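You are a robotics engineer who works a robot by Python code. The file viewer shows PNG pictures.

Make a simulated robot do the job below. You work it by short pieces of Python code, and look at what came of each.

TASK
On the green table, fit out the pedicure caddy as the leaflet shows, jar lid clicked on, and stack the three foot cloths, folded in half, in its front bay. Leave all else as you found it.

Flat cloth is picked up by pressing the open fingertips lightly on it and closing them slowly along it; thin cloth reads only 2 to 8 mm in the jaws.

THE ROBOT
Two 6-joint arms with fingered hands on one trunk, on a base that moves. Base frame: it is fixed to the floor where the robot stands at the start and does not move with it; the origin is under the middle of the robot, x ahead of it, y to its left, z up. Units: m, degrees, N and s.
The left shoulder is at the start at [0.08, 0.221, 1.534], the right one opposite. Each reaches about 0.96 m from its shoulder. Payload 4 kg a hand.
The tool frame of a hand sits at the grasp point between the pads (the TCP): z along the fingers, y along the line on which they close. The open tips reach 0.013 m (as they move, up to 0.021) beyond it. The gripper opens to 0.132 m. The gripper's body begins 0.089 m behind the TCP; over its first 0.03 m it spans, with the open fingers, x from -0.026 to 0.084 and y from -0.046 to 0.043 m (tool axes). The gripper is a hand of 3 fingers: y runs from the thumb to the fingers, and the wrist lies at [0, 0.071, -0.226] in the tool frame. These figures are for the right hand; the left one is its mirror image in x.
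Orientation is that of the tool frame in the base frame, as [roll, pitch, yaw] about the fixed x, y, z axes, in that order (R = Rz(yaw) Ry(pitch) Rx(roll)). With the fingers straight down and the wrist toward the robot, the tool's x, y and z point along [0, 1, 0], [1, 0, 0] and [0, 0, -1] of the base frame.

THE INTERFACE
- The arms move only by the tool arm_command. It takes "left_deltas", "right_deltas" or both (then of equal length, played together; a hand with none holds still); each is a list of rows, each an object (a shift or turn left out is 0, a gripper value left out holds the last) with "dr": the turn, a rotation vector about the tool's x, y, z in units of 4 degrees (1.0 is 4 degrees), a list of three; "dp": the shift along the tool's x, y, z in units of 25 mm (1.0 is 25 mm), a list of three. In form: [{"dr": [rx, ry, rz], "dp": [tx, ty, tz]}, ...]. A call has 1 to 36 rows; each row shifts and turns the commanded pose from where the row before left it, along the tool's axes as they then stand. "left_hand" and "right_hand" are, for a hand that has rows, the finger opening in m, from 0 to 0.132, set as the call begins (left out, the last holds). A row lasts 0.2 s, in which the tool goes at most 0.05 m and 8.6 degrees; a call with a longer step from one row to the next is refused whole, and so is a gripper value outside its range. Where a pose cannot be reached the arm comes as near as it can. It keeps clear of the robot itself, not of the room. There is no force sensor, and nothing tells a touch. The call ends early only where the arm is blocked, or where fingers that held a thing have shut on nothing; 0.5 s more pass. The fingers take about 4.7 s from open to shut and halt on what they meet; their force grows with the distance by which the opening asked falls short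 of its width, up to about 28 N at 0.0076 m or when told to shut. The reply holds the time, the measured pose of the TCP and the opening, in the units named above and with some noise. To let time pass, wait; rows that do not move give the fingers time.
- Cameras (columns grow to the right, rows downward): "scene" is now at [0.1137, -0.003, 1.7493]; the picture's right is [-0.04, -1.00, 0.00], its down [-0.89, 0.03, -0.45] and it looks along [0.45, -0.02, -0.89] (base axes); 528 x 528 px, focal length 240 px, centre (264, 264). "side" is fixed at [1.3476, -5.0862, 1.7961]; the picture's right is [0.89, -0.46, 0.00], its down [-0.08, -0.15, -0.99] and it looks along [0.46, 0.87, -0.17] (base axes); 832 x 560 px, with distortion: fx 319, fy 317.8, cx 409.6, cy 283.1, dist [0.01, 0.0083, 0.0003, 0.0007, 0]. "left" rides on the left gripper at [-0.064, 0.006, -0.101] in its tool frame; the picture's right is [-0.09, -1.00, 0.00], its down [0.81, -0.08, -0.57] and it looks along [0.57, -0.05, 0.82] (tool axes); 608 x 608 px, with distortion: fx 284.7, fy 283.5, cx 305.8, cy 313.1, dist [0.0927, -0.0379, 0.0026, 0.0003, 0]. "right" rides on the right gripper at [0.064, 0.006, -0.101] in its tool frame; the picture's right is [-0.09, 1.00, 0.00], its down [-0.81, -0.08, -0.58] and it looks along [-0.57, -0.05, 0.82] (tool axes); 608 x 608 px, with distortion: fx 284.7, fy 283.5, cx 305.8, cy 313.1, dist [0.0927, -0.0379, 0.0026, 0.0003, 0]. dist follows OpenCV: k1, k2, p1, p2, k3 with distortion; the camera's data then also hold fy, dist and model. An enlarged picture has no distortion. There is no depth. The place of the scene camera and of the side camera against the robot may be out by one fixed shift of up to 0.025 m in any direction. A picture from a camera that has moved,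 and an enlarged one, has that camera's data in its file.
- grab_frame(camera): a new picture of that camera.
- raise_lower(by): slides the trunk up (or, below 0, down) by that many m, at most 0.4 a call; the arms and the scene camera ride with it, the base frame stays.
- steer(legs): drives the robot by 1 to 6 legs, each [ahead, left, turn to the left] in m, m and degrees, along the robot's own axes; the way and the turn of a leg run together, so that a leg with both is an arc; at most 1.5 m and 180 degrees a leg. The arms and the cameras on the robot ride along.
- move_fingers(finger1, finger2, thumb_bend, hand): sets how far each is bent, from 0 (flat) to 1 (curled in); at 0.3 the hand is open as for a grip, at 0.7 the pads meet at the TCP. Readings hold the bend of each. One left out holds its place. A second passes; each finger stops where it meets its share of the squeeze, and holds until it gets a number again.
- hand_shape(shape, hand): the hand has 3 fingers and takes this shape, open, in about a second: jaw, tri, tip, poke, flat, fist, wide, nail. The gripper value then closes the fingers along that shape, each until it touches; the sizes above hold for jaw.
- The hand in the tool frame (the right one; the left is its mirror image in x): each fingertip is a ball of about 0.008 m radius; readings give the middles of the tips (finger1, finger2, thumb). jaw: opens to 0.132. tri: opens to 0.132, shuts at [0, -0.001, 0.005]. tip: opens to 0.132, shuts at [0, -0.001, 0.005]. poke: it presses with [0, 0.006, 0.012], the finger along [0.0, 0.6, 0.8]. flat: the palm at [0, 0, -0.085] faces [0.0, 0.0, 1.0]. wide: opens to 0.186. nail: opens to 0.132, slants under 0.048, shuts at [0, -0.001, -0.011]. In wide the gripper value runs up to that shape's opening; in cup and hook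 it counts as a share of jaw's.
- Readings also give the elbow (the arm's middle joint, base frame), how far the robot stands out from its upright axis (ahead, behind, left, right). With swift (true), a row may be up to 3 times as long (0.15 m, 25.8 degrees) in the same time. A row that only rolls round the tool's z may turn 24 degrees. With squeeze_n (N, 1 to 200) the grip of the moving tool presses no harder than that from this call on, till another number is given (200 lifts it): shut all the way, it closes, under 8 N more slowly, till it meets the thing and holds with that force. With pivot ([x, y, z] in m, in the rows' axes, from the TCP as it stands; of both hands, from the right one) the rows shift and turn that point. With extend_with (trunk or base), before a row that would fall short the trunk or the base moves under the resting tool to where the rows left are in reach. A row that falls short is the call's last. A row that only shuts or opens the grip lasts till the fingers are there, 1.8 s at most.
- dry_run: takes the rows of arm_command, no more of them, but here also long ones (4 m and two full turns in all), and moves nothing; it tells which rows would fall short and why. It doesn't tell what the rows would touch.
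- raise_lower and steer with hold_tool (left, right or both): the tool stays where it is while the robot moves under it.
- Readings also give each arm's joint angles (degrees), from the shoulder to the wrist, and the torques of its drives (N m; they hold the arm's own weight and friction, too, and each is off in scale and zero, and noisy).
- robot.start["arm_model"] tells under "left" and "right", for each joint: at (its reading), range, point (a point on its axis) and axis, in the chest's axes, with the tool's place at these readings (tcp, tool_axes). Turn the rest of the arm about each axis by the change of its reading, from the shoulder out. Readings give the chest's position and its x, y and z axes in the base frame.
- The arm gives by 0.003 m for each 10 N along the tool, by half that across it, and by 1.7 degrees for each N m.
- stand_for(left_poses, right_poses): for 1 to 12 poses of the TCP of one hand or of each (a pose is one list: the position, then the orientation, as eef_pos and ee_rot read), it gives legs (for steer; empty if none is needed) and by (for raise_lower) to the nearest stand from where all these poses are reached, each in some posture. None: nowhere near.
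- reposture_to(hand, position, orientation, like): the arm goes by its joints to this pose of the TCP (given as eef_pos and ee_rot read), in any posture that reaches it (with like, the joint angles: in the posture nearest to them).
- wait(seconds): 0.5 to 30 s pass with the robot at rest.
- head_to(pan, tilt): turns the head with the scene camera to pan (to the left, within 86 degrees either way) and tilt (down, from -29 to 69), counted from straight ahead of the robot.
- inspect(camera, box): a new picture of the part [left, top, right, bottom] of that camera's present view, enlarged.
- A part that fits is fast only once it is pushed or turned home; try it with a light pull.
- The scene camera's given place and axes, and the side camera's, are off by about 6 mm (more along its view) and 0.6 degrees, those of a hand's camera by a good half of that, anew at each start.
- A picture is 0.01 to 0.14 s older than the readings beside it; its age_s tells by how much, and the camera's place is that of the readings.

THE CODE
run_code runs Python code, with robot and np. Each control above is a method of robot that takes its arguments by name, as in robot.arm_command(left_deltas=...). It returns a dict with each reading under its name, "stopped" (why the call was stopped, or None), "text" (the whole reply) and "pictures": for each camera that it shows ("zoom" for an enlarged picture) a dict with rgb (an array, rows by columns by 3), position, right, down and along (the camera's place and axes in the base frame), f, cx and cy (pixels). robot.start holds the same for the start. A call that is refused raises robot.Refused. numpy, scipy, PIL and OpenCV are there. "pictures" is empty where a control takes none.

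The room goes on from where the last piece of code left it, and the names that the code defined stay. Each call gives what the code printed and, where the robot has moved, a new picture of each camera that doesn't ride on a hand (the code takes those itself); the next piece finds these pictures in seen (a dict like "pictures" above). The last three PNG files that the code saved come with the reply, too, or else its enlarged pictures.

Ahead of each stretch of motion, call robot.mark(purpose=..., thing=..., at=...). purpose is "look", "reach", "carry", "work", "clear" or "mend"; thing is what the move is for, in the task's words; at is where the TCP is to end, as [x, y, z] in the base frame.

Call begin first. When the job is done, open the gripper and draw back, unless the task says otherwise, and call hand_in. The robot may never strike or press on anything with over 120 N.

Request:
begin()

```text
The code runs in /workdir/runs/start0.
t: 0.0
left_eef_pos: [0.6091, 0.3033, 0.9331]
left_ee_rot: [-179.9, 0.0, 90.0]
left_finger_gap: 0.132
left_shape: jaw
left_bend: [0.3, 0.3, 0.3]
left_fingertips: [[-0.0126, 0.0741, 0.0049], [0.0119, 0.0742, 0.004], [0.0, -0.0748, 0.0039]]
left_joint angles: [7.9, 41.9, 0.0, 34.3, -5.6, -115.6, -8.5]
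left_joint torques: [-2.23, 20.03, 0.21, 5.74, -0.24, -0.38, -0.13]
left_elbow: [0.356, 0.259, 1.28]
right_eef_pos: [0.6072, -0.3081, 0.933]
right_ee_rot: [-179.9, 0.0, 90.0]
right_finger_gap: 0.132
right_shape: jaw
right_bend: [0.3, 0.3, 0.3]
right_fingertips: [[0.0119, 0.0746, 0.0051], [-0.0121, 0.0741, 0.0054], [-0.0002, -0.0752, 0.0043]]
right_joint angles: [8.4, 41.4, 0.0, 35.1, -5.9, -116.0, -9.0]
right_joint torques: [0.89, 19.75, -0.8, 6.5, -0.12, -0.66, 0.0]
right_elbow: [0.354, -0.261, 1.278]
trunk travel left (down, up): [-0.786, 0.054]
robot x, y, heading: [0.0004, 0.0011, -0.1]
stands out: [0.74, 0.29, 0.35, 0.35]
chest position: [0.0056, -0.0, 1.5337]
chest axes: [[1.0, 0.0, -0.0037], [0.0, 1.0, 0.0], [0.0037, 0.0, 1.0]]
head pan, tilt: [-2.2, 62.9]
at 0 s; pictures: scene, side
```

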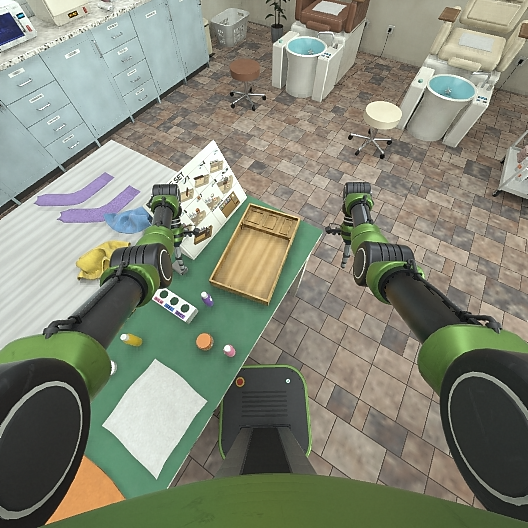

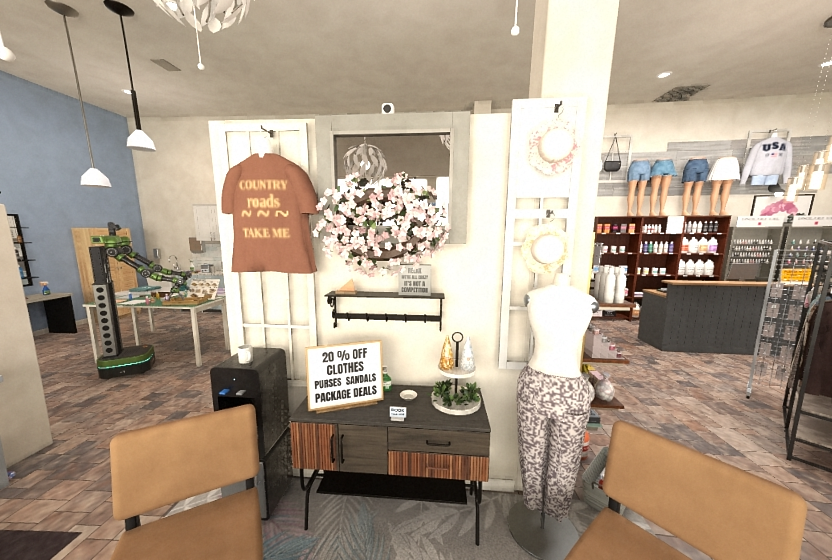

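```python
import os
from PIL import Image
print(robot.start.keys())
for k,v in robot.start['pictures'].items():
    print(k,{a:b for a,b in v.items() if a!='rgb'})
print(robot.start['arm_model'])
def save(p,name,scale=1):
    im=Image.fromarray(p['rgb'] if isinstance(p,dict) else p)
    if scale!=1: im=im.resize((int(im.width*scale),int(im.height*scale)),Image.LANCZOS)
    im.save(name); return name
r=robot.inspect(camera='scene',box=[140,135,260,255]); z1=r['pictures']['zoom']; save(z1,'a.png')
print({a:b for a,b in z1.items() if a!='rgb'}, z1['rgb'].shape)
r=robot.inspect(camera='scene',box=[90,190,330,430]); z2=r['pictures']['zoom']; save(z2,'b.png')
r=robot.inspect(camera='side',box=[70,210,240,380]); z3=r['pictures']['zoom']; save(z3,'c.png')
```

```text
dict_keys(['stopped', 'text', 't', 'left_eef_pos', 'left_ee_rot', 'left_finger_gap', 'left_shape', 'left_bend', 'left_fingertips', 'left_joint angles', 'left_joint torques', 'left_elbow', 'right_eef_pos', 'right_ee_rot', 'right_finger_gap', 'right_shape', 'right_bend', 'right_fingertips', 'right_joint angles', 'right_joint torques', 'right_elbow', 'trunk travel left (down, up)', 'robot x, y, heading', 'stands out', 'chest position', 'chest axes', 'head pan, tilt', 'pictures', 'arm_model'])
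scene {'position': array([ 0.1137, -0.003 ,  1.7493]), 'right': array([-3.850e-02, -9.993e-01,  1.000e-04]), 'down': array([-0.8911,  0.0343, -0.4526]), 'along': array([ 0.4523, -0.0175, -0.8917]), 'f': 239.9, 'cx': 264.0, 'cy': 264.0, 'age_s': 0.04}
right {'position': array([ 0.6133, -0.2444,  1.0345]), 'right': array([ 0.9957, -0.0928, -0.0012]), 'down': array([-0.0751, -0.8138,  0.5762]), 'along': array([-0.0545, -0.5736, -0.8173]), 'f': 284.7, 'cx': 305.8, 'cy': 313.1, 'fy': 283.5, 'dist': array([ 0.0927, -0.0379,  0.0026,  0.0003,  0.    ]), 'model': 'radial', 'age_s': 0.037}
left {'position': array([0.6159, 0.2386, 1.0345]), 'right': array([-0.9957, -0.093 ,  0.0018]), 'down': array([-0.0751,  0.8156,  0.5737]), 'along': array([-0.0548,  0.5711, -0.8191]), 'f': 284.7, 'cx': 305.8, 'cy': 313.1, 'fy': 283.5, 'dist': array([ 0.0927, -0.0379,  0.0026,  0.0003,  0.    ]), 'model': 'radial', 'age_s': 0.038}
side {'position': array([ 1.3476, -5.0862,  1.7961]), 'right': array([ 0.8858, -0.464 ,  0.    ]), 'down': array([-0.0772, -0.1473, -0.9861]), 'along': array([ 0.4575,  0.8735, -0.1663]), 'f': 319.0, 'cx': 409.6, 'cy': 283.1, 'fy': 317.8, 'dist': array([0.01  , 0.0083, 0.0003, 0.0007, 0.    ]), 'model': 'radial', 'age_s': 0.093}
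{'left': {'at': [7.9, 41.88, 0.0, 34.26, -5.56, -115.65, -8.5], 'range': [[-107.0, 107.0], [-66.0, 124.0], [0.0, 0.0], [2.0, 147.0], [-164.0, 164.0], [-115.0, 115.0], [-172.0, 172.0]], 'point': [[0.074, 0.2209, 0.104], [0.0744, 0.2208, 0.0004], [0.1491, 0.2312, -0.0831], [0.3513, 0.2591, -0.2524], [0.4477, 0.2725, -0.3151], [0.6716, 0.3035, -0.37], [0.6269, 0.3035, -0.4239]], 'axis': [[-0.0037, 0.0, 1.0], [0.1375, -0.9905, 0.0005], [0.0, 0.0, 0.0], [0.1375, -0.9905, 0.0005], [-0.9626, -0.1335, 0.2359], [0.1142, -0.989, -0.0937], [0.6383, 0.0008, 0.7698]], 'slides': [False, False, False, False, False, False, False], 'tcp': [0.6022, 0.3034, -0.596], 'tool_axes': [[-0.0004, 1.0, -0.0007], [1.0, 0.0004, 0.0058], [0.0058, -0.0007, -1.0]]}, 'right': {'at': [8.36, 41.41, 0.0, 35.14, -5.95, -115.98, -9.04], 'range': [[-107.0, 107.0], [-66.0, 124.0], [0.0, 0.0], [2.0, 147.0], [-164.0, 164.0], [-115.0, 115.0], [-172.0, 172.0]], 'point': [[0.074, -0.2208, 0.104], [0.0744, -0.2208, 0.0004], [0.1483, -0.2316, -0.0837], [0.3489, -0.261, -0.2547], [0.4456, -0.2752, -0.3168], [0.6696, -0.3081, -0.3701], [0.625, -0.3081, -0.424]], 'axis': [[0.0037, 0.0, -1.0], [-0.1454, -0.9894, -0.0005], [0.0, 0.0, 0.0], [-0.1454, -0.9894, -0.0005], [0.9631, -0.1414, -0.2292], [-0.1211, -0.9876, 0.1003], [-0.638, 0.0, -0.77]], 'slides': [False, False, False, False, False, False, False], 'tcp': [0.6003, -0.3081, -0.5961], 'tool_axes': [[0.0001, 1.0, 0.0], [1.0, -0.0001, 0.0062], [0.0062, 0.0, -1.0]]}}
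{'position': array([ 0.1137, -0.003 ,  1.7493]), 'right': array([-3.850e-02, -9.993e-01,  1.000e-04]), 'down': array([-0.8911,  0.0343, -0.4526]), 'along': array([ 0.4523, -0.0175, -0.8917]), 'f': 1055.7, 'cx': 545.6, 'cy': 567.6, 'age_s': 0.04} (528, 528, 3)
at 0 s; pictures: a.png, b.png, c.png
```

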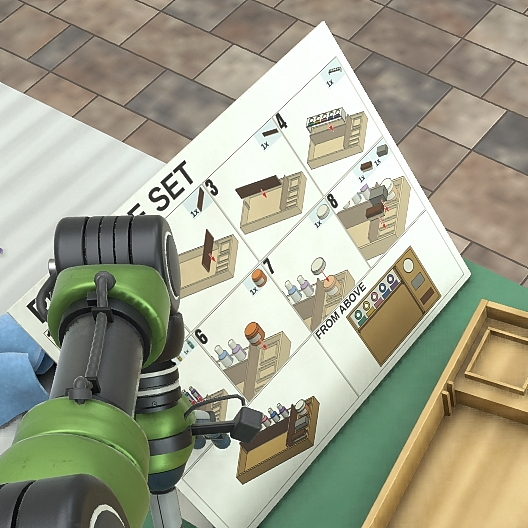

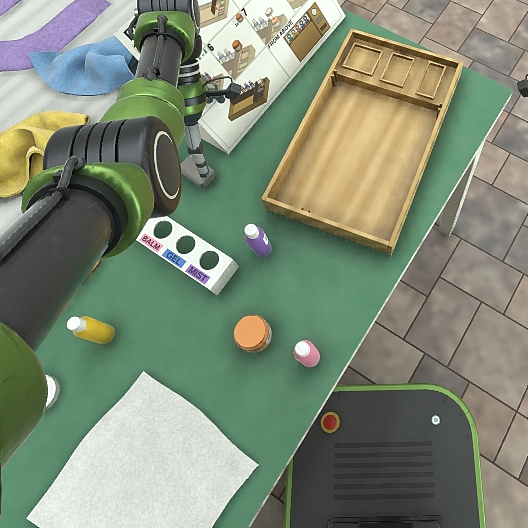

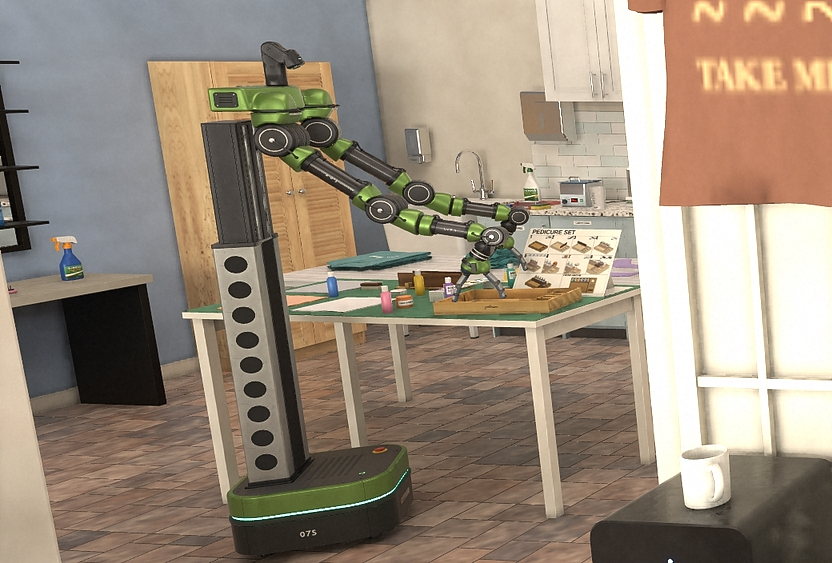

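```python
L=robot.grab_frame(camera='left')['pictures']['left']; save(L,'a.png',1.5)
Rr=robot.grab_frame(camera='right')['pictures']['right']; save(Rr,'b.png')
r=robot.inspect(camera='side',box=[170,265,232,320]); save(r['pictures']['zoom'],'c.png')
L0=L;R0=Rr;S0=robot.start['pictures']['scene']
```

```text
at 0 s; pictures: a.png, b.png, c.png
```

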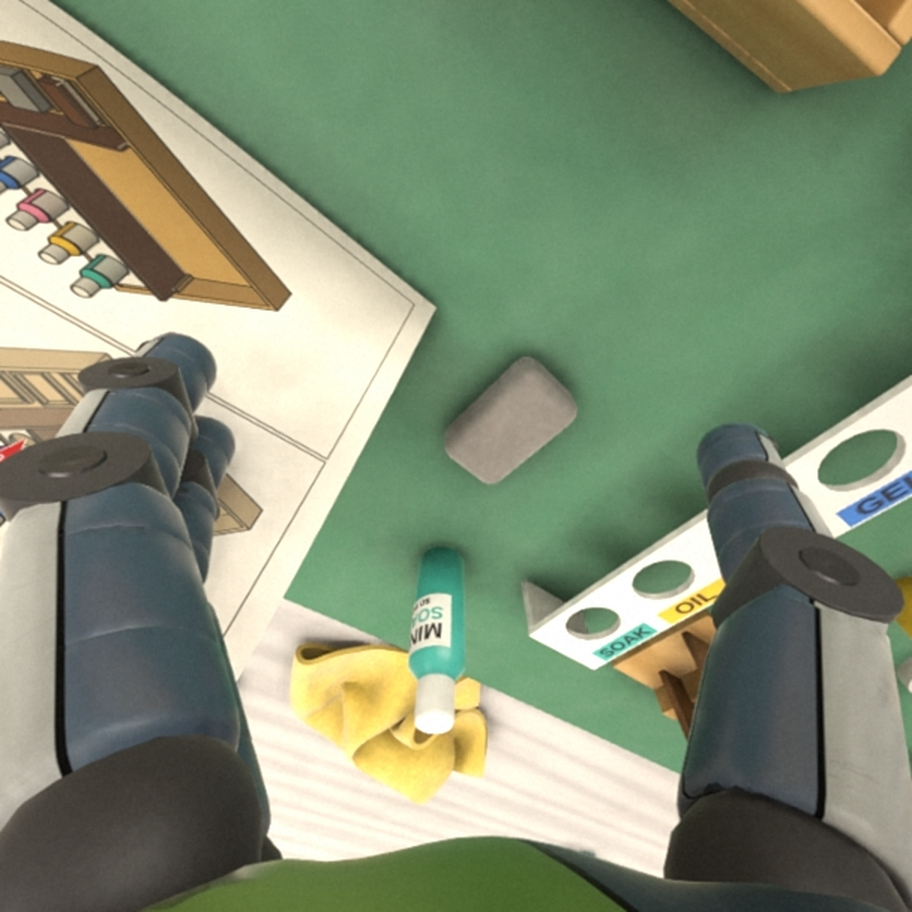

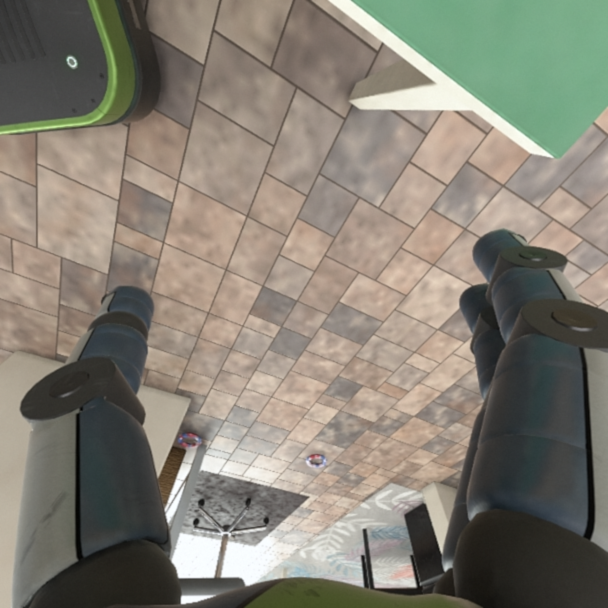

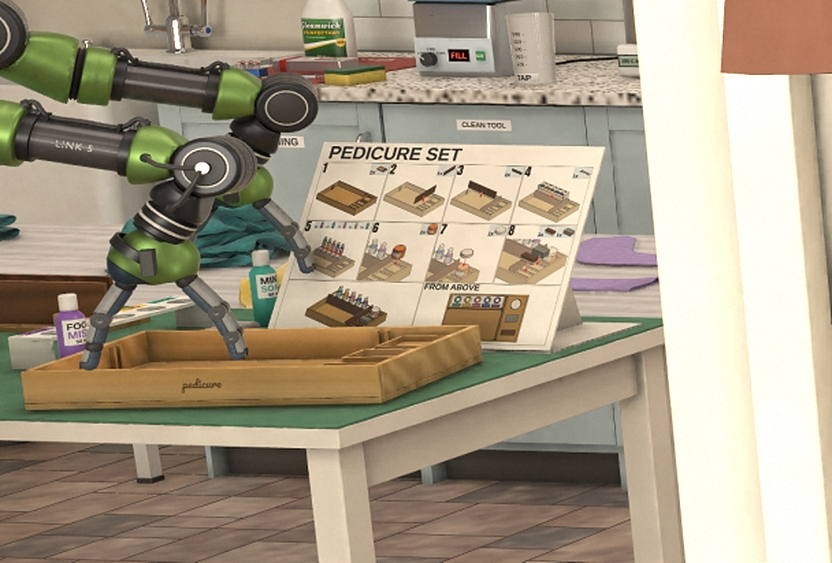

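```python
r=robot.inspect(camera='scene',box=[190,140,250,200]); save(r['pictures']['zoom'],'a.png',1.7)
r=robot.inspect(camera='scene',box=[170,180,245,255]); save(r['pictures']['zoom'],'b.png',1.7)
r=robot.inspect(camera='side',box=[184,276,222,302]); save(r['pictures']['zoom'],'c.png',1.3)
```

```text
at 0 s; pictures: a.png, b.png, c.png
```

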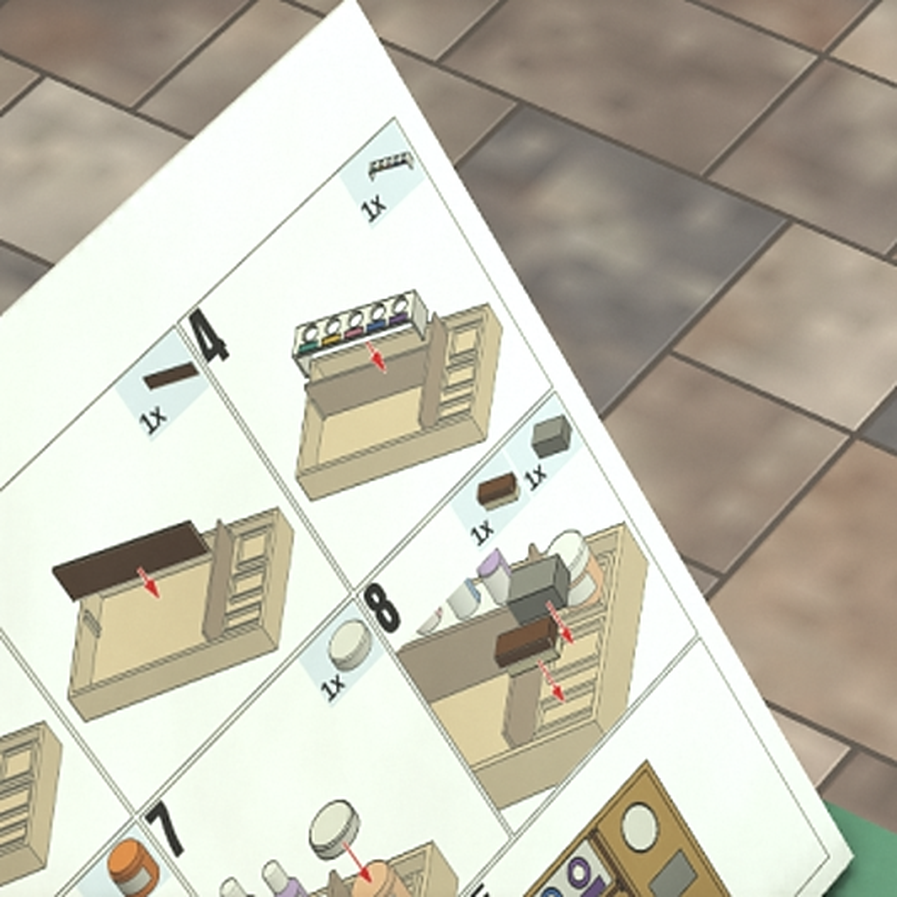

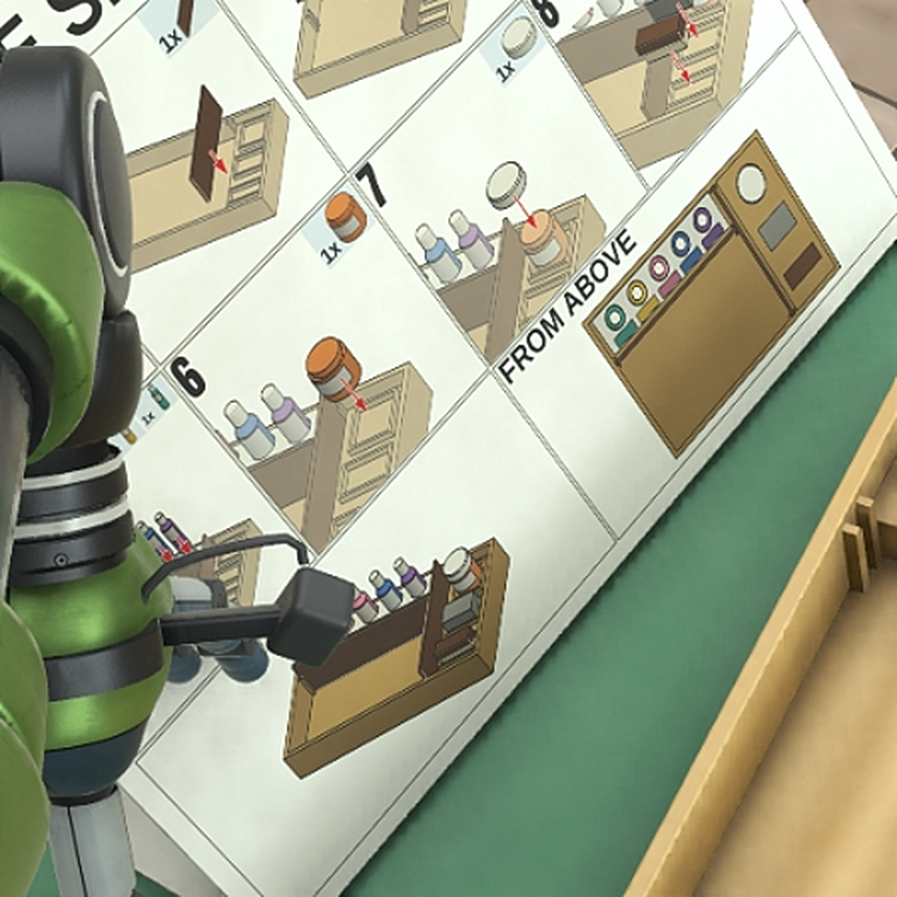

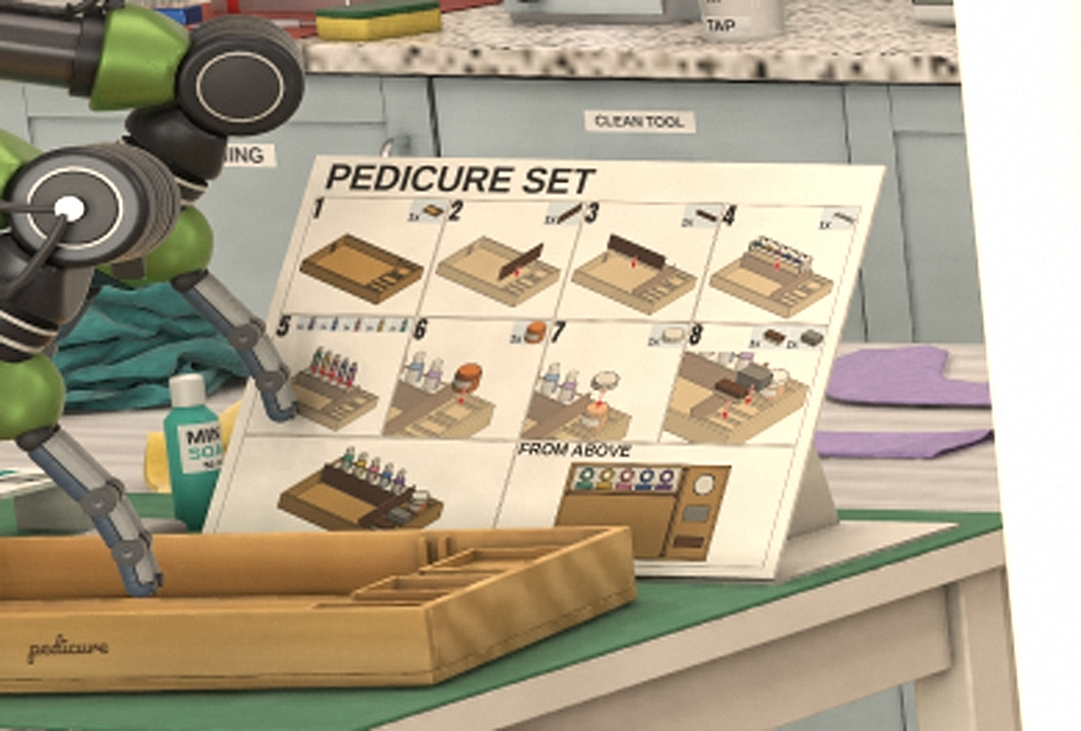

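```python
import cv2
from scipy.spatial.transform import Rotation as Rot
from scipy.optimize import least_squares
np.set_printoptions(precision=4,suppress=True,linewidth=150)
def camR(p):
    M=np.array([p['right'],p['down'],p['along']],float).T
    u,s,vt=np.linalg.svd(M); return u@vt
def camK(p): return np.array([[p['f'],0,p['cx']],[0,p.get('fy',p['f']),p['cy']],[0,0,1.]])
def camD(p): return np.array(p['dist'],float) if p.get('dist') is not None else np.zeros(5)
def ray(p,uv):
    n=cv2.undistortPointsIter(np.array(uv,float).reshape(-1,1,2),camK(p),camD(p),None,None,(cv2.TERM_CRITERIA_COUNT|cv2.TERM_CRITERIA_EPS,50,1e-9)).reshape(-1,2)
    d=np.c_[n,np.ones(len(n))]@camR(p).T
    d/=np.linalg.norm(d,axis=1)[:,None]
    return d if np.ndim(uv)>1 else d[0]
def onz(p,uv,z):
    d=ray(p,uv); o=np.array(p['position'])
    return o+d*((z-o[2])/d[...,2])[...,None]
def proj(p,X):
    X=np.array(X,float); Xc=(X.reshape(-1,3)-p['position'])@camR(p)
    uv=cv2.projectPoints(Xc,np.zeros(3),np.zeros(3),camK(p),camD(p))[0].reshape(-1,2)
    return uv if X.ndim>1 else uv[0]
def tri(*obs):
    A=np.zeros((3,3));b=np.zeros(3)
    for p,uv in obs:
        d=ray(p,uv);M=np.eye(3)-np.outer(d,d);A+=M;b+=M@p['position']
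    X=np.linalg.solve(A,b)
    return X,[float(np.linalg.norm(np.cross(ray(p,uv),X-p['position']))) for p,uv in obs]
print('table corner',tri((S0,(325.5,229)),(R0,(560,155))))
print('leaflet corner',tri((z2,(229,153)),(L0,(436/1.5,308/1.5))))
print('caddy corner top',tri((z2,(262,200)),(L0,(888/1.5,72/1.5))))
for uv in [(325.5,229),(166,488),(247,195),(157,359),(207,401),(155,478),(103,425),(83,455),(125,498)]:
    print(uv,onz(S0,uv,0.78))
```

```text
table corner (array([ 0.6058, -0.2424,  1.0422]), [0.001555338468840297, 0.0015553384688404787])
leaflet corner (array([0.6218, 0.2908, 0.8147]), [0.004738446580007758, 0.004738446580007826])
caddy corner top (array([0.4951, 0.204 , 0.8631]), [0.0021627487690115974, 0.002162748769011662])
(325.5, 229) [ 0.7857 -0.3302  0.78  ]
(166, 488) [-0.1547  0.3087  0.78  ]
(247, 195) [1.019  0.0523 0.78  ]
(157, 359) [0.2192 0.3968 0.78  ]
(207, 401) [0.0737 0.1988 0.78  ]
(155, 478) [-0.1295  0.3465  0.78  ]
(103, 425) [0.0165 0.5452 0.78  ]
(83, 455) [-0.0629  0.5882  0.78  ]
(125, 498) [-0.1732  0.4295  0.78  ]
at 0 s; pictures: none, as the robot has not moved
```

```python
r=robot.inspect(camera='side',box=[100,282,150,316]); z4=r['pictures']['zoom']; save(z4,'a.png',1.3)
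r=robot.inspect(camera='side',box=[135,280,185,314]); z5=r['pictures']['zoom']; save(z5,'b.png',1.3)
r=robot.inspect(camera='scene',box=[50,300,278,528]); z6=r['pictures']['zoom']; save(z6,'c.png',1.5)
```

```text
at 0 s; pictures: a.png, b.png, c.png
```

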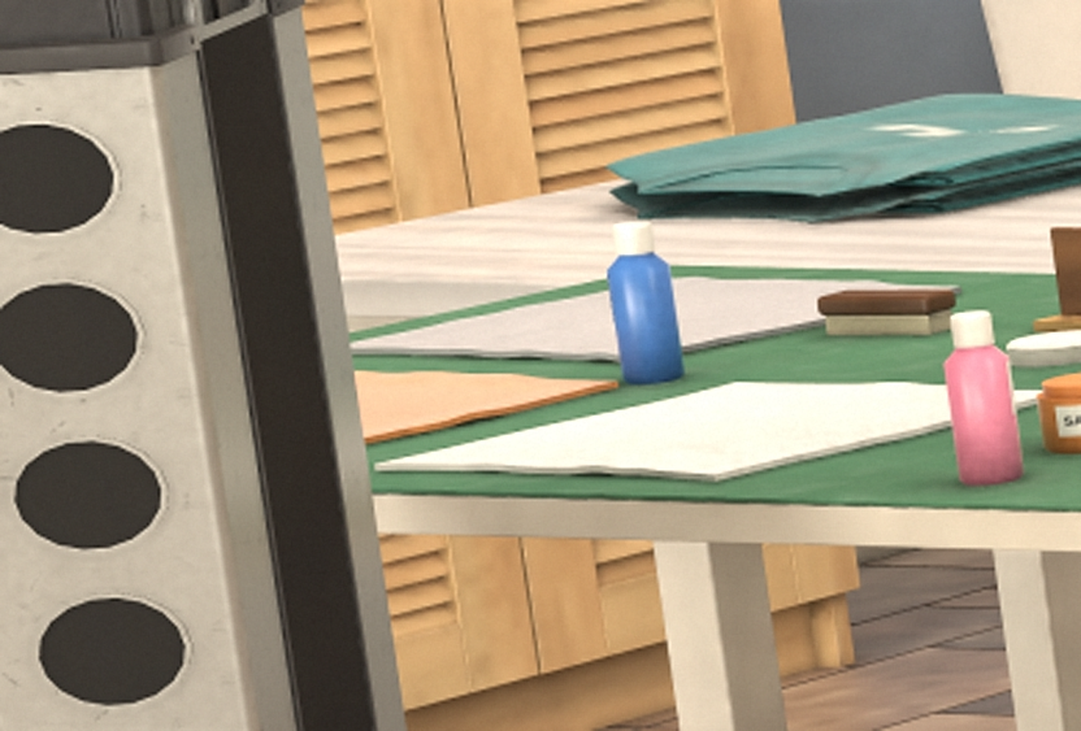

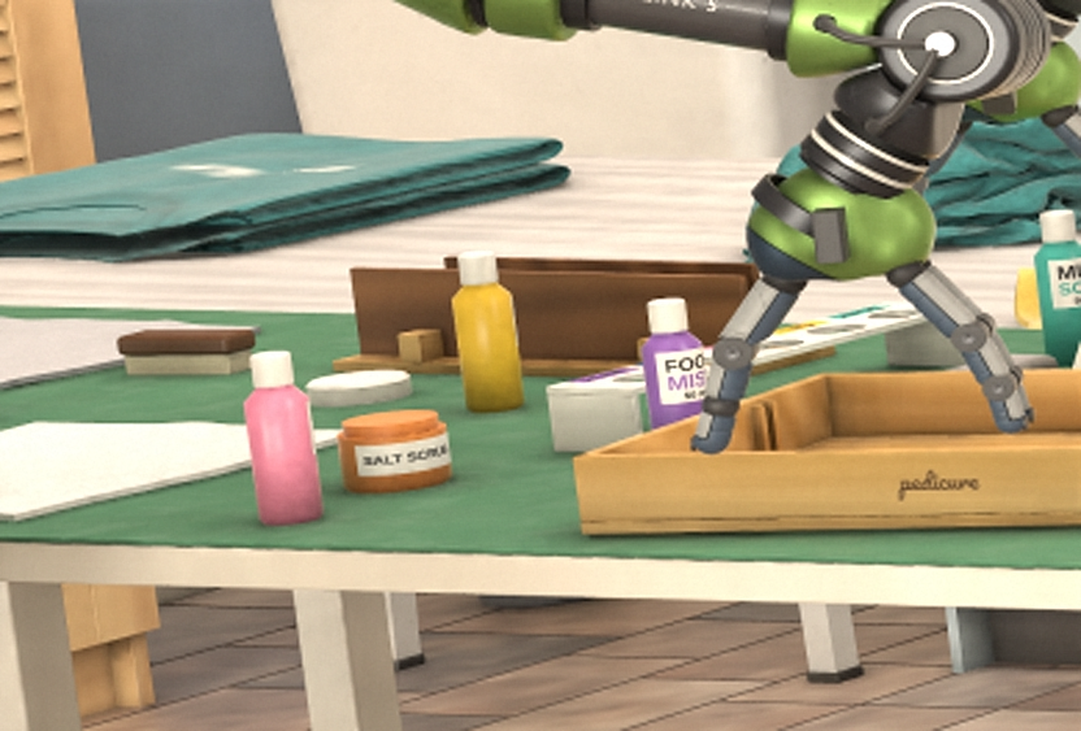

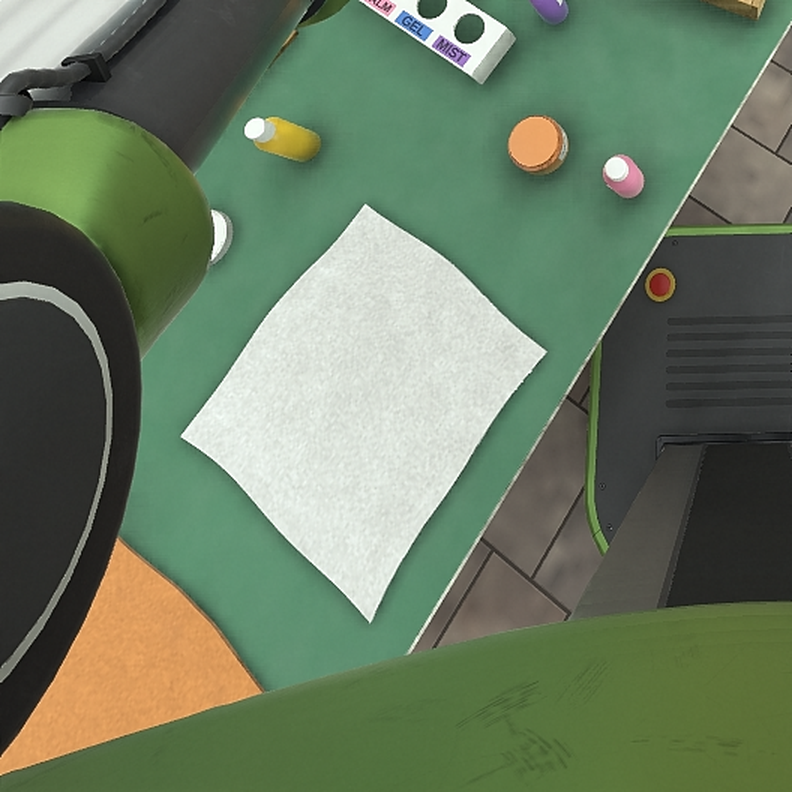

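```python
ZT=0.815
e1=onz(S0,(325.5,229),ZT); e2=onz(S0,(166,488),ZT)
v=(e2-e1); v/=np.linalg.norm(v); u=np.array([v[1],-v[0],0]); print(e1,u,v,np.degrees(np.arctan2(u[1],u[0])))
def T(X): X=np.array(X)-e1; return np.array([X@u,X@v])
for n,p,uv,z in [('back right',S0,(247,195),ZT),('caddy FL',z2,(394,247),.86),('caddy BL',z2,(262,200),.86),('caddy BR',z2,(352,29),.86),('caddy FR',z2,(463,57),.86),
  ('purple',z2,(262,246),ZT),('pink',z2,(309,356),ZT),('jar',z2,(255,335),ZT),('yellow',z2,(103,334),ZT),('lid',z2,(45,391),ZT),('rack end',z2,(228,283),.83),
  ('pumice',L0,(510/1.5,420/1.5),.84),('teal',L0,(442/1.5,565/1.5),ZT),('rack end2',L0,(565/1.5,652/1.5),.85),('leaflet BL',L0,(436/1.5,308/1.5),ZT),('leaflet BR',z1,(470,274),ZT),
  ('w1',S0,(157,359),ZT),('w2',S0,(207,401),ZT),('w3',S0,(155,478),ZT),('w4',S0,(103,425),ZT),('o1',S0,(83,455),ZT),
  ('blue',z4,(653/1.3,380/1.3),ZT),('pink side',z4,(990/1.3,480/1.3),ZT),('brush',z4,(888/1.3,332/1.3),ZT),('tableL',z3,(183,313),ZT),('back edge',L0,(285/1.5,600/1.5),ZT)]:
    X=onz(p,uv,z); print(n,X,T(X))
print('robot',T([0,0,0]))
AM=robot.start['arm_model']
class Arm:
    def __init__(s,side):
        m=AM[side]; s.side=side
        idx=[0,1,3,4,5,6]; s.idx=idx
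        s.at=np.radians(np.array(m['at'])[idx]); s.rng=np.radians(np.array(m['range'])[idx])
        s.pt=np.array(m['point'])[idx]; s.ax=np.array(m['axis'])[idx]; s.ax/=np.linalg.norm(s.ax,axis=1)[:,None]
        s.tcp=np.array(m['tcp']); M=np.array(m['tool_axes']).T; a,b,c=np.linalg.svd(M); s.R0=a@c
    def fk(s,q,full=False):
        R=np.eye(3);t=np.zeros(3);P=[];A=[]
        for i in range(6):
            P.append(R@s.pt[i]+t);A.append(R@s.ax[i])
            Ri=cv2.Rodrigues(s.ax[i]*(q[i]-s.at[i]))[0]
            t=R@(s.pt[i]-Ri@s.pt[i])+t;R=R@Ri
        if full: return R@s.tcp+t,R@s.R0,np.array(P),np.array(A)
        return R@s.tcp+t,R@s.R0
    def ik(s,p,R,q0,it=40):
        q=np.array(q0,float)
        for k in range(it):
            pp,RR,P,A=s.fk(q,True)
            e=np.r_[p-pp,0.3*cv2.Rodrigues(R@RR.T)[0].ravel()]
            if np.linalg.norm(e)<1e-5: break
            J=np.vstack([np.cross(A,pp-P).T,0.3*A.T])
            dq=np.linalg.solve(J.T@J+1e-5*np.eye(6),J.T@e)
            m=np.abs(dq).max()
            if m>0.3: dq*=0.3/m
            q=q+dq
        return q,np.linalg.norm(e)
    def margin(s,q): return np.degrees(np.minimum(q-s.rng[:,0],s.rng[:,1]-q))
ARM={'left':Arm('left'),'right':Arm('right')}
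print(ARM['left'].fk(ARM['left'].at))
```

```text
[ 0.7614 -0.3183  0.815 ] [0.562  0.8272 0.    ] [-0.8272  0.562   0.    ] 55.808789051341336
back right [0.9863 0.0503 0.815 ] [0.4313 0.0211]
caddy FL [ 0.3991 -0.0337  0.86  ] [0.0318 0.4597]
caddy BL [0.4972 0.2027 0.86  ] [0.2825 0.5114]
caddy BR [0.8925 0.0338 0.86  ] [0.3649 0.0895]
caddy FR [ 0.8077 -0.1987  0.86  ] [0.125 0.029]
purple [0.4247 0.2071 0.815 ] [0.2455 0.5738]
pink [0.2299 0.1161 0.815 ] [0.0606 0.6838]
jar [0.2673 0.2088 0.815 ] [0.1584 0.705 ]
yellow [0.2789 0.4678 0.815 ] [0.3791 0.8409]
lid [0.1924 0.5442 0.815 ] [0.3937 0.9553]
rack end [0.3546 0.2589 0.83  ] [0.2488 0.6609]
pumice [0.5796 0.3407 0.84  ] [0.4429 0.5208]
teal [0.6055 0.4788 0.815 ] [0.5717 0.5769]
rack end2 [0.511  0.5226 0.85  ] [0.5549 0.6797]
leaflet BL [0.6214 0.2956 0.815 ] [0.4292 0.4608]
leaflet BR [0.9711 0.0513 0.815 ] [0.4236 0.0343]
w1 [0.2154 0.3824 0.815 ] [0.2728 0.8454]
w2 [0.0752 0.1915 0.815 ] [0.0361 0.8542]
w3 [-0.1208  0.3339  0.815 ] [0.0438 1.0962]
w4 [0.02   0.5254 0.815 ] [0.2813 1.0874]
o1 [-0.0565  0.5669  0.815 ] [0.2726 1.174 ]
blue [-0.0658  0.6427  0.815 ] [0.33   1.2243]
pink side [0.2105 0.1658 0.815 ] [0.0909 0.7277]
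brush [0.0355 0.7657 0.815 ] [0.4888 1.2096]
tableL [-0.5121  0.538   0.815 ] [-0.0073  1.5347]
back edge [0.724  0.5272 0.815 ] [0.6784 0.5062]
robot [-0.1646  0.8087]
(array([ 0.6022,  0.3034, -0.596 ]), array([[-0.0004,  1.    ,  0.0058],
       [ 1.    ,  0.0004, -0.0007],
       [-0.0007,  0.0058, -1.    ]]))
at 0 s; pictures: none, as the robot has not moved
```

```python
ST=dict(robot.start)
def upd(r):
    for k,v_ in r.items():
        if k not in('pictures','text'): ST[k]=v_
    return r
def Rd(psi,tx=0,ty=0):
    a=np.radians(psi); R=np.array([[-np.sin(a),np.cos(a),0],[np.cos(a),np.sin(a),0],[0,0,-1.]]).T
    return Rot.from_rotvec(np.radians([tx,ty,0])).as_matrix()@R
def Rof(side,s=None): return Rot.from_euler('xyz',(s or ST)[side+'_ee_rot'],degrees=True).as_matrix()
def six(p,R,near=0):
    z=R[:,2]; ax=np.cross([0,0,-1.],z); n=np.linalg.norm(ax); rv=ax/n*np.arctan2(n,-z[2]) if n>1e-9 else np.zeros(3)
    R0_=Rot.from_rotvec(-rv).as_matrix()@R; psi=np.degrees(np.arctan2(R0_[1,1],R0_[0,1])); psi=near+(psi-near+180)%360-180
    return np.r_[p,psi,np.degrees(rv[:2])]
def cur(side,near=0): return six(np.array(ST[side+'_eef_pos']),Rof(side),near)
def W(p,psi,tx=0,ty=0): return np.r_[p,psi,tx,ty].astype(float)
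def dense(wps,blend=0.06):
    wps=[np.array(w,float) for w in wps]; n=len(wps)
    if np.isscalar(blend): blend=[blend]*(n-2)
    sc=np.array([1,1,1,.0058,.0058,.0058]); out=[wps[0]]; last=wps[0]
    for i in range(1,n):
        if i<n-1:
            l0=np.linalg.norm((wps[i]-wps[i-1])*sc)+1e-9;l1=np.linalg.norm((wps[i+1]-wps[i])*sc)+1e-9
            f0=min(blend[i-1]/l0,0.5 if i>1 else 0.9);f1=min(blend[i-1]/l1,0.5 if i<n-2 else 0.9)
            a=wps[i]+(wps[i-1]-wps[i])*f0;b=wps[i]+(wps[i+1]-wps[i])*f1
            out+=list(np.linspace(last,a,60)[1:]); t=np.linspace(0,1,60)[1:,None]
            out+=list((1-t)**2*a+2*t*(1-t)*wps[i]+t*t*b); last=b
        else: out+=list(np.linspace(last,wps[i],100)[1:])
    return np.array(out)
def timed(D,v=0.042,w=7.5,v0=0.012,v1=0.008,acc=0.012,n=None):
    dp=np.linalg.norm(np.diff(D[:,:3],axis=0),axis=1); Rs=Rot.from_matrix([Rd(*d[3:]) for d in D]); da=np.degrees((Rs[:-1].inv()*Rs[1:]).magnitude())
    ds=np.maximum(dp,da*v/w)+1e-9; s=np.r_[0,np.cumsum(ds)]; sm=(s[1:]+s[:-1])/2
    vel=np.minimum(v,np.minimum(np.sqrt(v0**2+2*acc*sm),np.sqrt(v1**2+2*acc*0.6*(s[-1]-sm))))
    t=np.r_[0,np.cumsum(ds/vel)]; N=n or max(1,int(np.ceil(t[-1])))
    tt=np.linspace(0,t[-1],N+1)
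    return np.array([np.interp(tt,t,D[:,k]) for k in range(6)]).T
def torows(P):
    rows=[]
    for a,b in zip(P[:-1],P[1:]):
        Ra,Rb=Rd(*a[3:]),Rd(*b[3:])
        rows.append({'dp':[float(x) for x in Ra.T@(b[:3]-a[:3])/0.025],'dr':[float(x) for x in np.degrees(Rot.from_matrix(Ra.T@Rb).as_rotvec())/4]})
    return rows
def chest(): 
    M=np.array(ST['chest axes']).T; a,b,c=np.linalg.svd(M); return np.array(ST['chest position']),a@c
def qnow(side): return np.radians(np.array(ST[side+'_joint angles'])[[0,1,3,4,5,6]])
def check(side,P,ch=None,q0=None,show=True,every=3):
    c,C=ch or chest(); A=ARM[side]; q=qnow(side) if q0 is None else q0; Q=[];worst=(99,0,0);emax=0;ez=9
    for i,w in enumerate(P):
        q,e=A.ik(C.T@(w[:3]-c),C.T@Rd(*w[3:]),q); Q.append(q); m=A.margin(q); emax=max(emax,e)
        if m.min()<worst[0] and i>0: worst=(round(m.min(),1),i,int(m.argmin()))
        el=C@A.fk(q,True)[2][2]+c; ez=min(ez,el[2])
        if show and (i%every==0 or i==len(P)-1): print(i,w.round(3),np.degrees(q).round(0),'elbow',el.round(2),'' if e<1e-3 else 'ERR %.3f'%e)
    Q=np.array(Q)
    print(side,'rows',len(P)-1,'worst margin(deg,row,joint)',worst,'err %.4f'%emax,'max dq %.1f'%np.degrees(np.abs(np.diff(Q,axis=0)).max() if len(Q)>1 else 0),'min elbow z %.2f'%ez)
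    return Q
def plan(side,wps,blend=0.06,start=None,**k):
    s=cur(side,wps[0][3]) if start is None else start
    return timed(dense([s]+list(wps),blend),**k)
def TB(u_,v_,z): return e1*[1,1,0]+u*u_+v*v_+[0,0,z]
HT=55.8
PL=plan('left',[W([0.53,0.30,0.99],25,0,-12),W([0.27,0.46,1.06],140,0,0)],blend=0.1)
PR=plan('right',[W([0.55,-0.32,0.98],25,0,-12),W([0.24,-0.50,1.08],100,0,0)],blend=0.1,n=len(PL)-1)
QL=check('left',PL);QR=check('right',PR)
print(robot.dry_run(left_deltas=torows(PL),right_deltas=torows(PR))['text'])
```

```text
0 [0.609 0.303 0.933 0.    0.    0.1  ] [   8.   44.   30.   -5. -113.   -8.] elbow [0.37 0.26 1.29] 
3 [ 0.565  0.302  0.965 14.075  0.    -6.641] [  11.   25.   69.    4. -128.    4.] elbow [0.27 0.26 1.21] 
6 [  0.506   0.316   0.996  35.83    0.    -10.687] [  17.   13.   92.   20. -132.   26.] elbow [0.2  0.26 1.18] 
9 [ 0.455  0.346  1.01  58.024  0.    -8.554] [  26.    7.  101.   32. -132.   46.] elbow [0.16 0.26 1.17] 
12 [ 0.405  0.377  1.024 80.203  0.    -6.24 ] [  36.    2.  109.   41. -130.   64.] elbow [0.12 0.25 1.16] 
15 [  0.355   0.408   1.037 102.383   0.     -3.925] [  46.   -2.  116.   46. -127.   79.] elbow [0.1  0.24 1.16] 
18 [  0.306   0.438   1.05  124.209   0.     -1.648] [  57.   -5.  121.   47. -123.   91.] elbow [0.08 0.23 1.16] 
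21 [  0.275   0.457   1.059 137.922   0.     -0.217] [  64.   -6.  124.   46. -121.   98.] elbow [0.08 0.22 1.16] 
22 [  0.27   0.46   1.06 140.     0.     0.  ] [  64.   -6.  125.   46. -120.   99.] elbow [0.08 0.22 1.16] 
left rows 22 worst margin(deg,row,joint) (np.float64(-17.5), 8, 4) err 0.0000 max dq 13.7 min elbow z 1.16
0 [ 0.607 -0.308  0.933  0.     0.     0.1  ] [   8.   44.   31.   -6. -114.   -9.] elbow [ 0.36 -0.26  1.29] 
3 [ 0.586 -0.312  0.95   9.234  0.    -4.369] [   8.   31.   57.  -12. -122.  -21.] elbow [ 0.3  -0.25  1.23] 
6 [ 0.544 -0.327  0.978 25.071  0.    -9.834] [   9.   18.   82.  -24. -123.  -41.] elbow [ 0.23 -0.24  1.19] 
9 [ 0.48  -0.36   1.002 41.851  0.    -9.304] [  13.    8.  100.  -34. -119.  -66.] elbow [ 0.17 -0.24  1.17] 
12 [ 0.411 -0.4    1.025 58.525  0.    -6.636] [  19.   -1.  113.  -40. -111.  -91.] elbow [ 0.11 -0.23  1.16] 
15 [ 0.343 -0.44   1.047 75.198  0.    -3.968] [  30.   -9.  125.  -37.  -99. -115.] elbow [ 0.06 -0.21  1.16] 
18 [ 0.281 -0.476  1.067 90.009  0.    -1.599] [  43.  -13.  132.  -27.  -88. -139.] elbow [ 0.04 -0.19  1.16] 
21 [ 0.246 -0.497  1.078 98.562  0.    -0.23 ] [  53.  -14.  135.  -18.  -85. -156.] elbow [ 0.05 -0.18  1.16] 
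22 [  0.24  -0.5    1.08 100.     0.     0.  ] [  55.  -14.  135.  -16.  -84. -159.] elbow [ 0.05 -0.18  1.16] 
right rows 22 worst margin(deg,row,joint) (np.float64(-8.1), 5, 4) err 0.0000 max dq 9.6 min elbow z 1.16
left hand would fall short: row 1, 2, 3, 4, 5, 6, 7, 8, 9, 11 (row 1: joint 5 at its end (1 is at the shoulder); short by 0.011 m and 3.0 degrees; the last pose is in reach with the trunk moved by 0.05 m; with extend_with the robot looks for a place from which the rows are in reach)
right hand would fall short: row 1, 2, 3, 4, 5, 6, 7, 8, 9, 10, 11, 12, 13, 14, 15, 16, 17, 18, 19, 20, 21, 22 (row 1: joint 5 at its end (1 is at the shoulder); short by 0.006 m and 2.0 degrees; another posture of the arm reaches the last pose; with extend_with the robot looks for a place from which the rows are in reach)
left fingertips at the last pose, as now bent (base frame): [[0.219, 0.517, 1.056], [0.203, 0.498, 1.056], [0.325, 0.412, 1.057]]
right fingertips at the last pose, as now bent (base frame): [[0.213, -0.429, 1.076], [0.236, -0.425, 1.076], [0.25, -0.574, 1.077]]
at 0 s; pictures: scene, side
```

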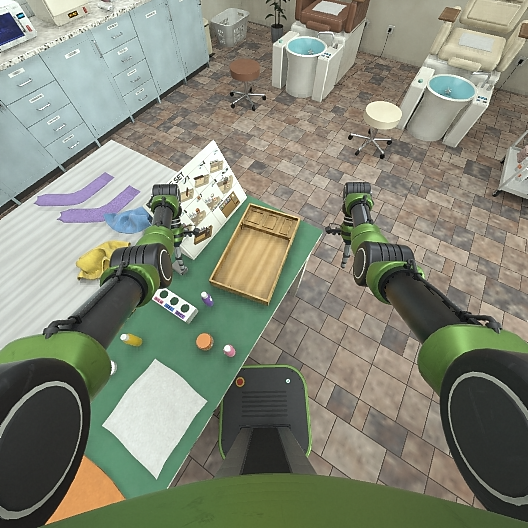

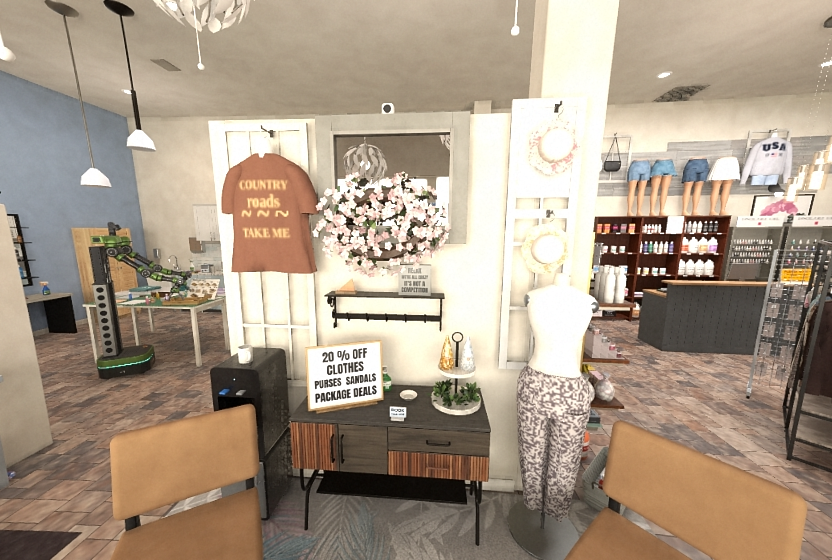

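```python
def iks(side,pc,Rc):
    A=ARM[side]; sols=[]
    sg=1 if side=='left' else -1
    w=pc+Rc@np.array([0,0.071,-0.226]); a=np.arctan2(w[1]-sg*0.2208,w[0]-0.074)*sg
    for q5,q6,q7 in [(0,-1.4,0),(0.8,-1.2,1.5),(-0.8,-1.2,-1.5),(0.5,-.7,2.6),(-.5,-.7,-2.6),(2.3,1.2,-1.5),(-2.3,1.2,1.5)]:
        q,e=A.ik(pc,Rc,[a,0.5,1.2,q5,q6,q7],60)
        q=(q+np.pi)%(2*np.pi)-np.pi
        if e<1e-3 and A.margin(q).min()>0 and not any(np.abs(q-s).max()<0.02 for s in sols): sols.append(q)
    return sols
for d in (0.35,0.45,0.55,0.65,0.72):
    print('drop',d)
    for r in (0.2,0.3,0.4,0.5,0.6,0.65,0.7,0.75):
        s='';q=None
        for psi in range(0,181,10):
            pc=np.array([0.074+r,0.2208,-d]); S=iks('left',pc,Rd(psi))
            s+= '.' if not S else ('B' if len(S)>1 else ('n' if S[0][4]<0 else 'f'))
        print('  r',r,s)
```

```text
drop 0.35
  r 0.2 ...................
  r 0.3 ..............B....
  r 0.4 .............BBBn..
  r 0.5 ...........BBBBBnn.
  r 0.6 .........BBBBBBBnn.
  r 0.65 ........BBBBBBBBnn.
  r 0.7 .........BBBBBBBnn.
  r 0.75 .............BBBnn.
drop 0.45
  r 0.2 ...........BB......
  r 0.3 ...........BBBBBBn.
  r 0.4 ..........BBBBBBnn.
  r 0.5 .........BBBBBBBnn.
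  r 0.6 .......BBBBBBBBBnn.
  r 0.65 .......BBBBBBBBBnn.
  r 0.7 ...........BBBBBnn.
  r 0.75 ................Bn.
drop 0.55
  r 0.2 .........BBBBBBBBn.
  r 0.3 .........BBBBBBBBn.
  r 0.4 ........BBBBBBBBBn.
  r 0.5 .......BBBBBBBBBBn.
  r 0.6 ......BBBBBBBBBBBn.
  r 0.65 ..........BBBBBBBn.
  r 0.7 ...............BBn.
  r 0.75 ...................
drop 0.65
  r 0.2 ......BBBBBBBBBBBn.
  r 0.3 ......BBBBBBBBBBBn.
  r 0.4 .....BBBBBBBBBBBBn.
  r 0.5 nnnBBBBBBBBBBBBBBn.
  r 0.6 ...........BBBBBBn.
  r 0.65 .................B.
  r 0.7 ...................
  r 0.75 ...................
drop 0.72
  r 0.2 ..nnBBBBBBBBBBBBBB.
  r 0.3 ..nBBBBBBBBBBBBBBn.
  r 0.4 nnnBBBBBBBBBBBBBBn.
  r 0.5 ........BBBBBBBBBn.
  r 0.6 ...................
  r 0.65 ...................
  r 0.7 ...................
  r 0.75 ...................
at 0 s; pictures: none, as the robot has not moved
```

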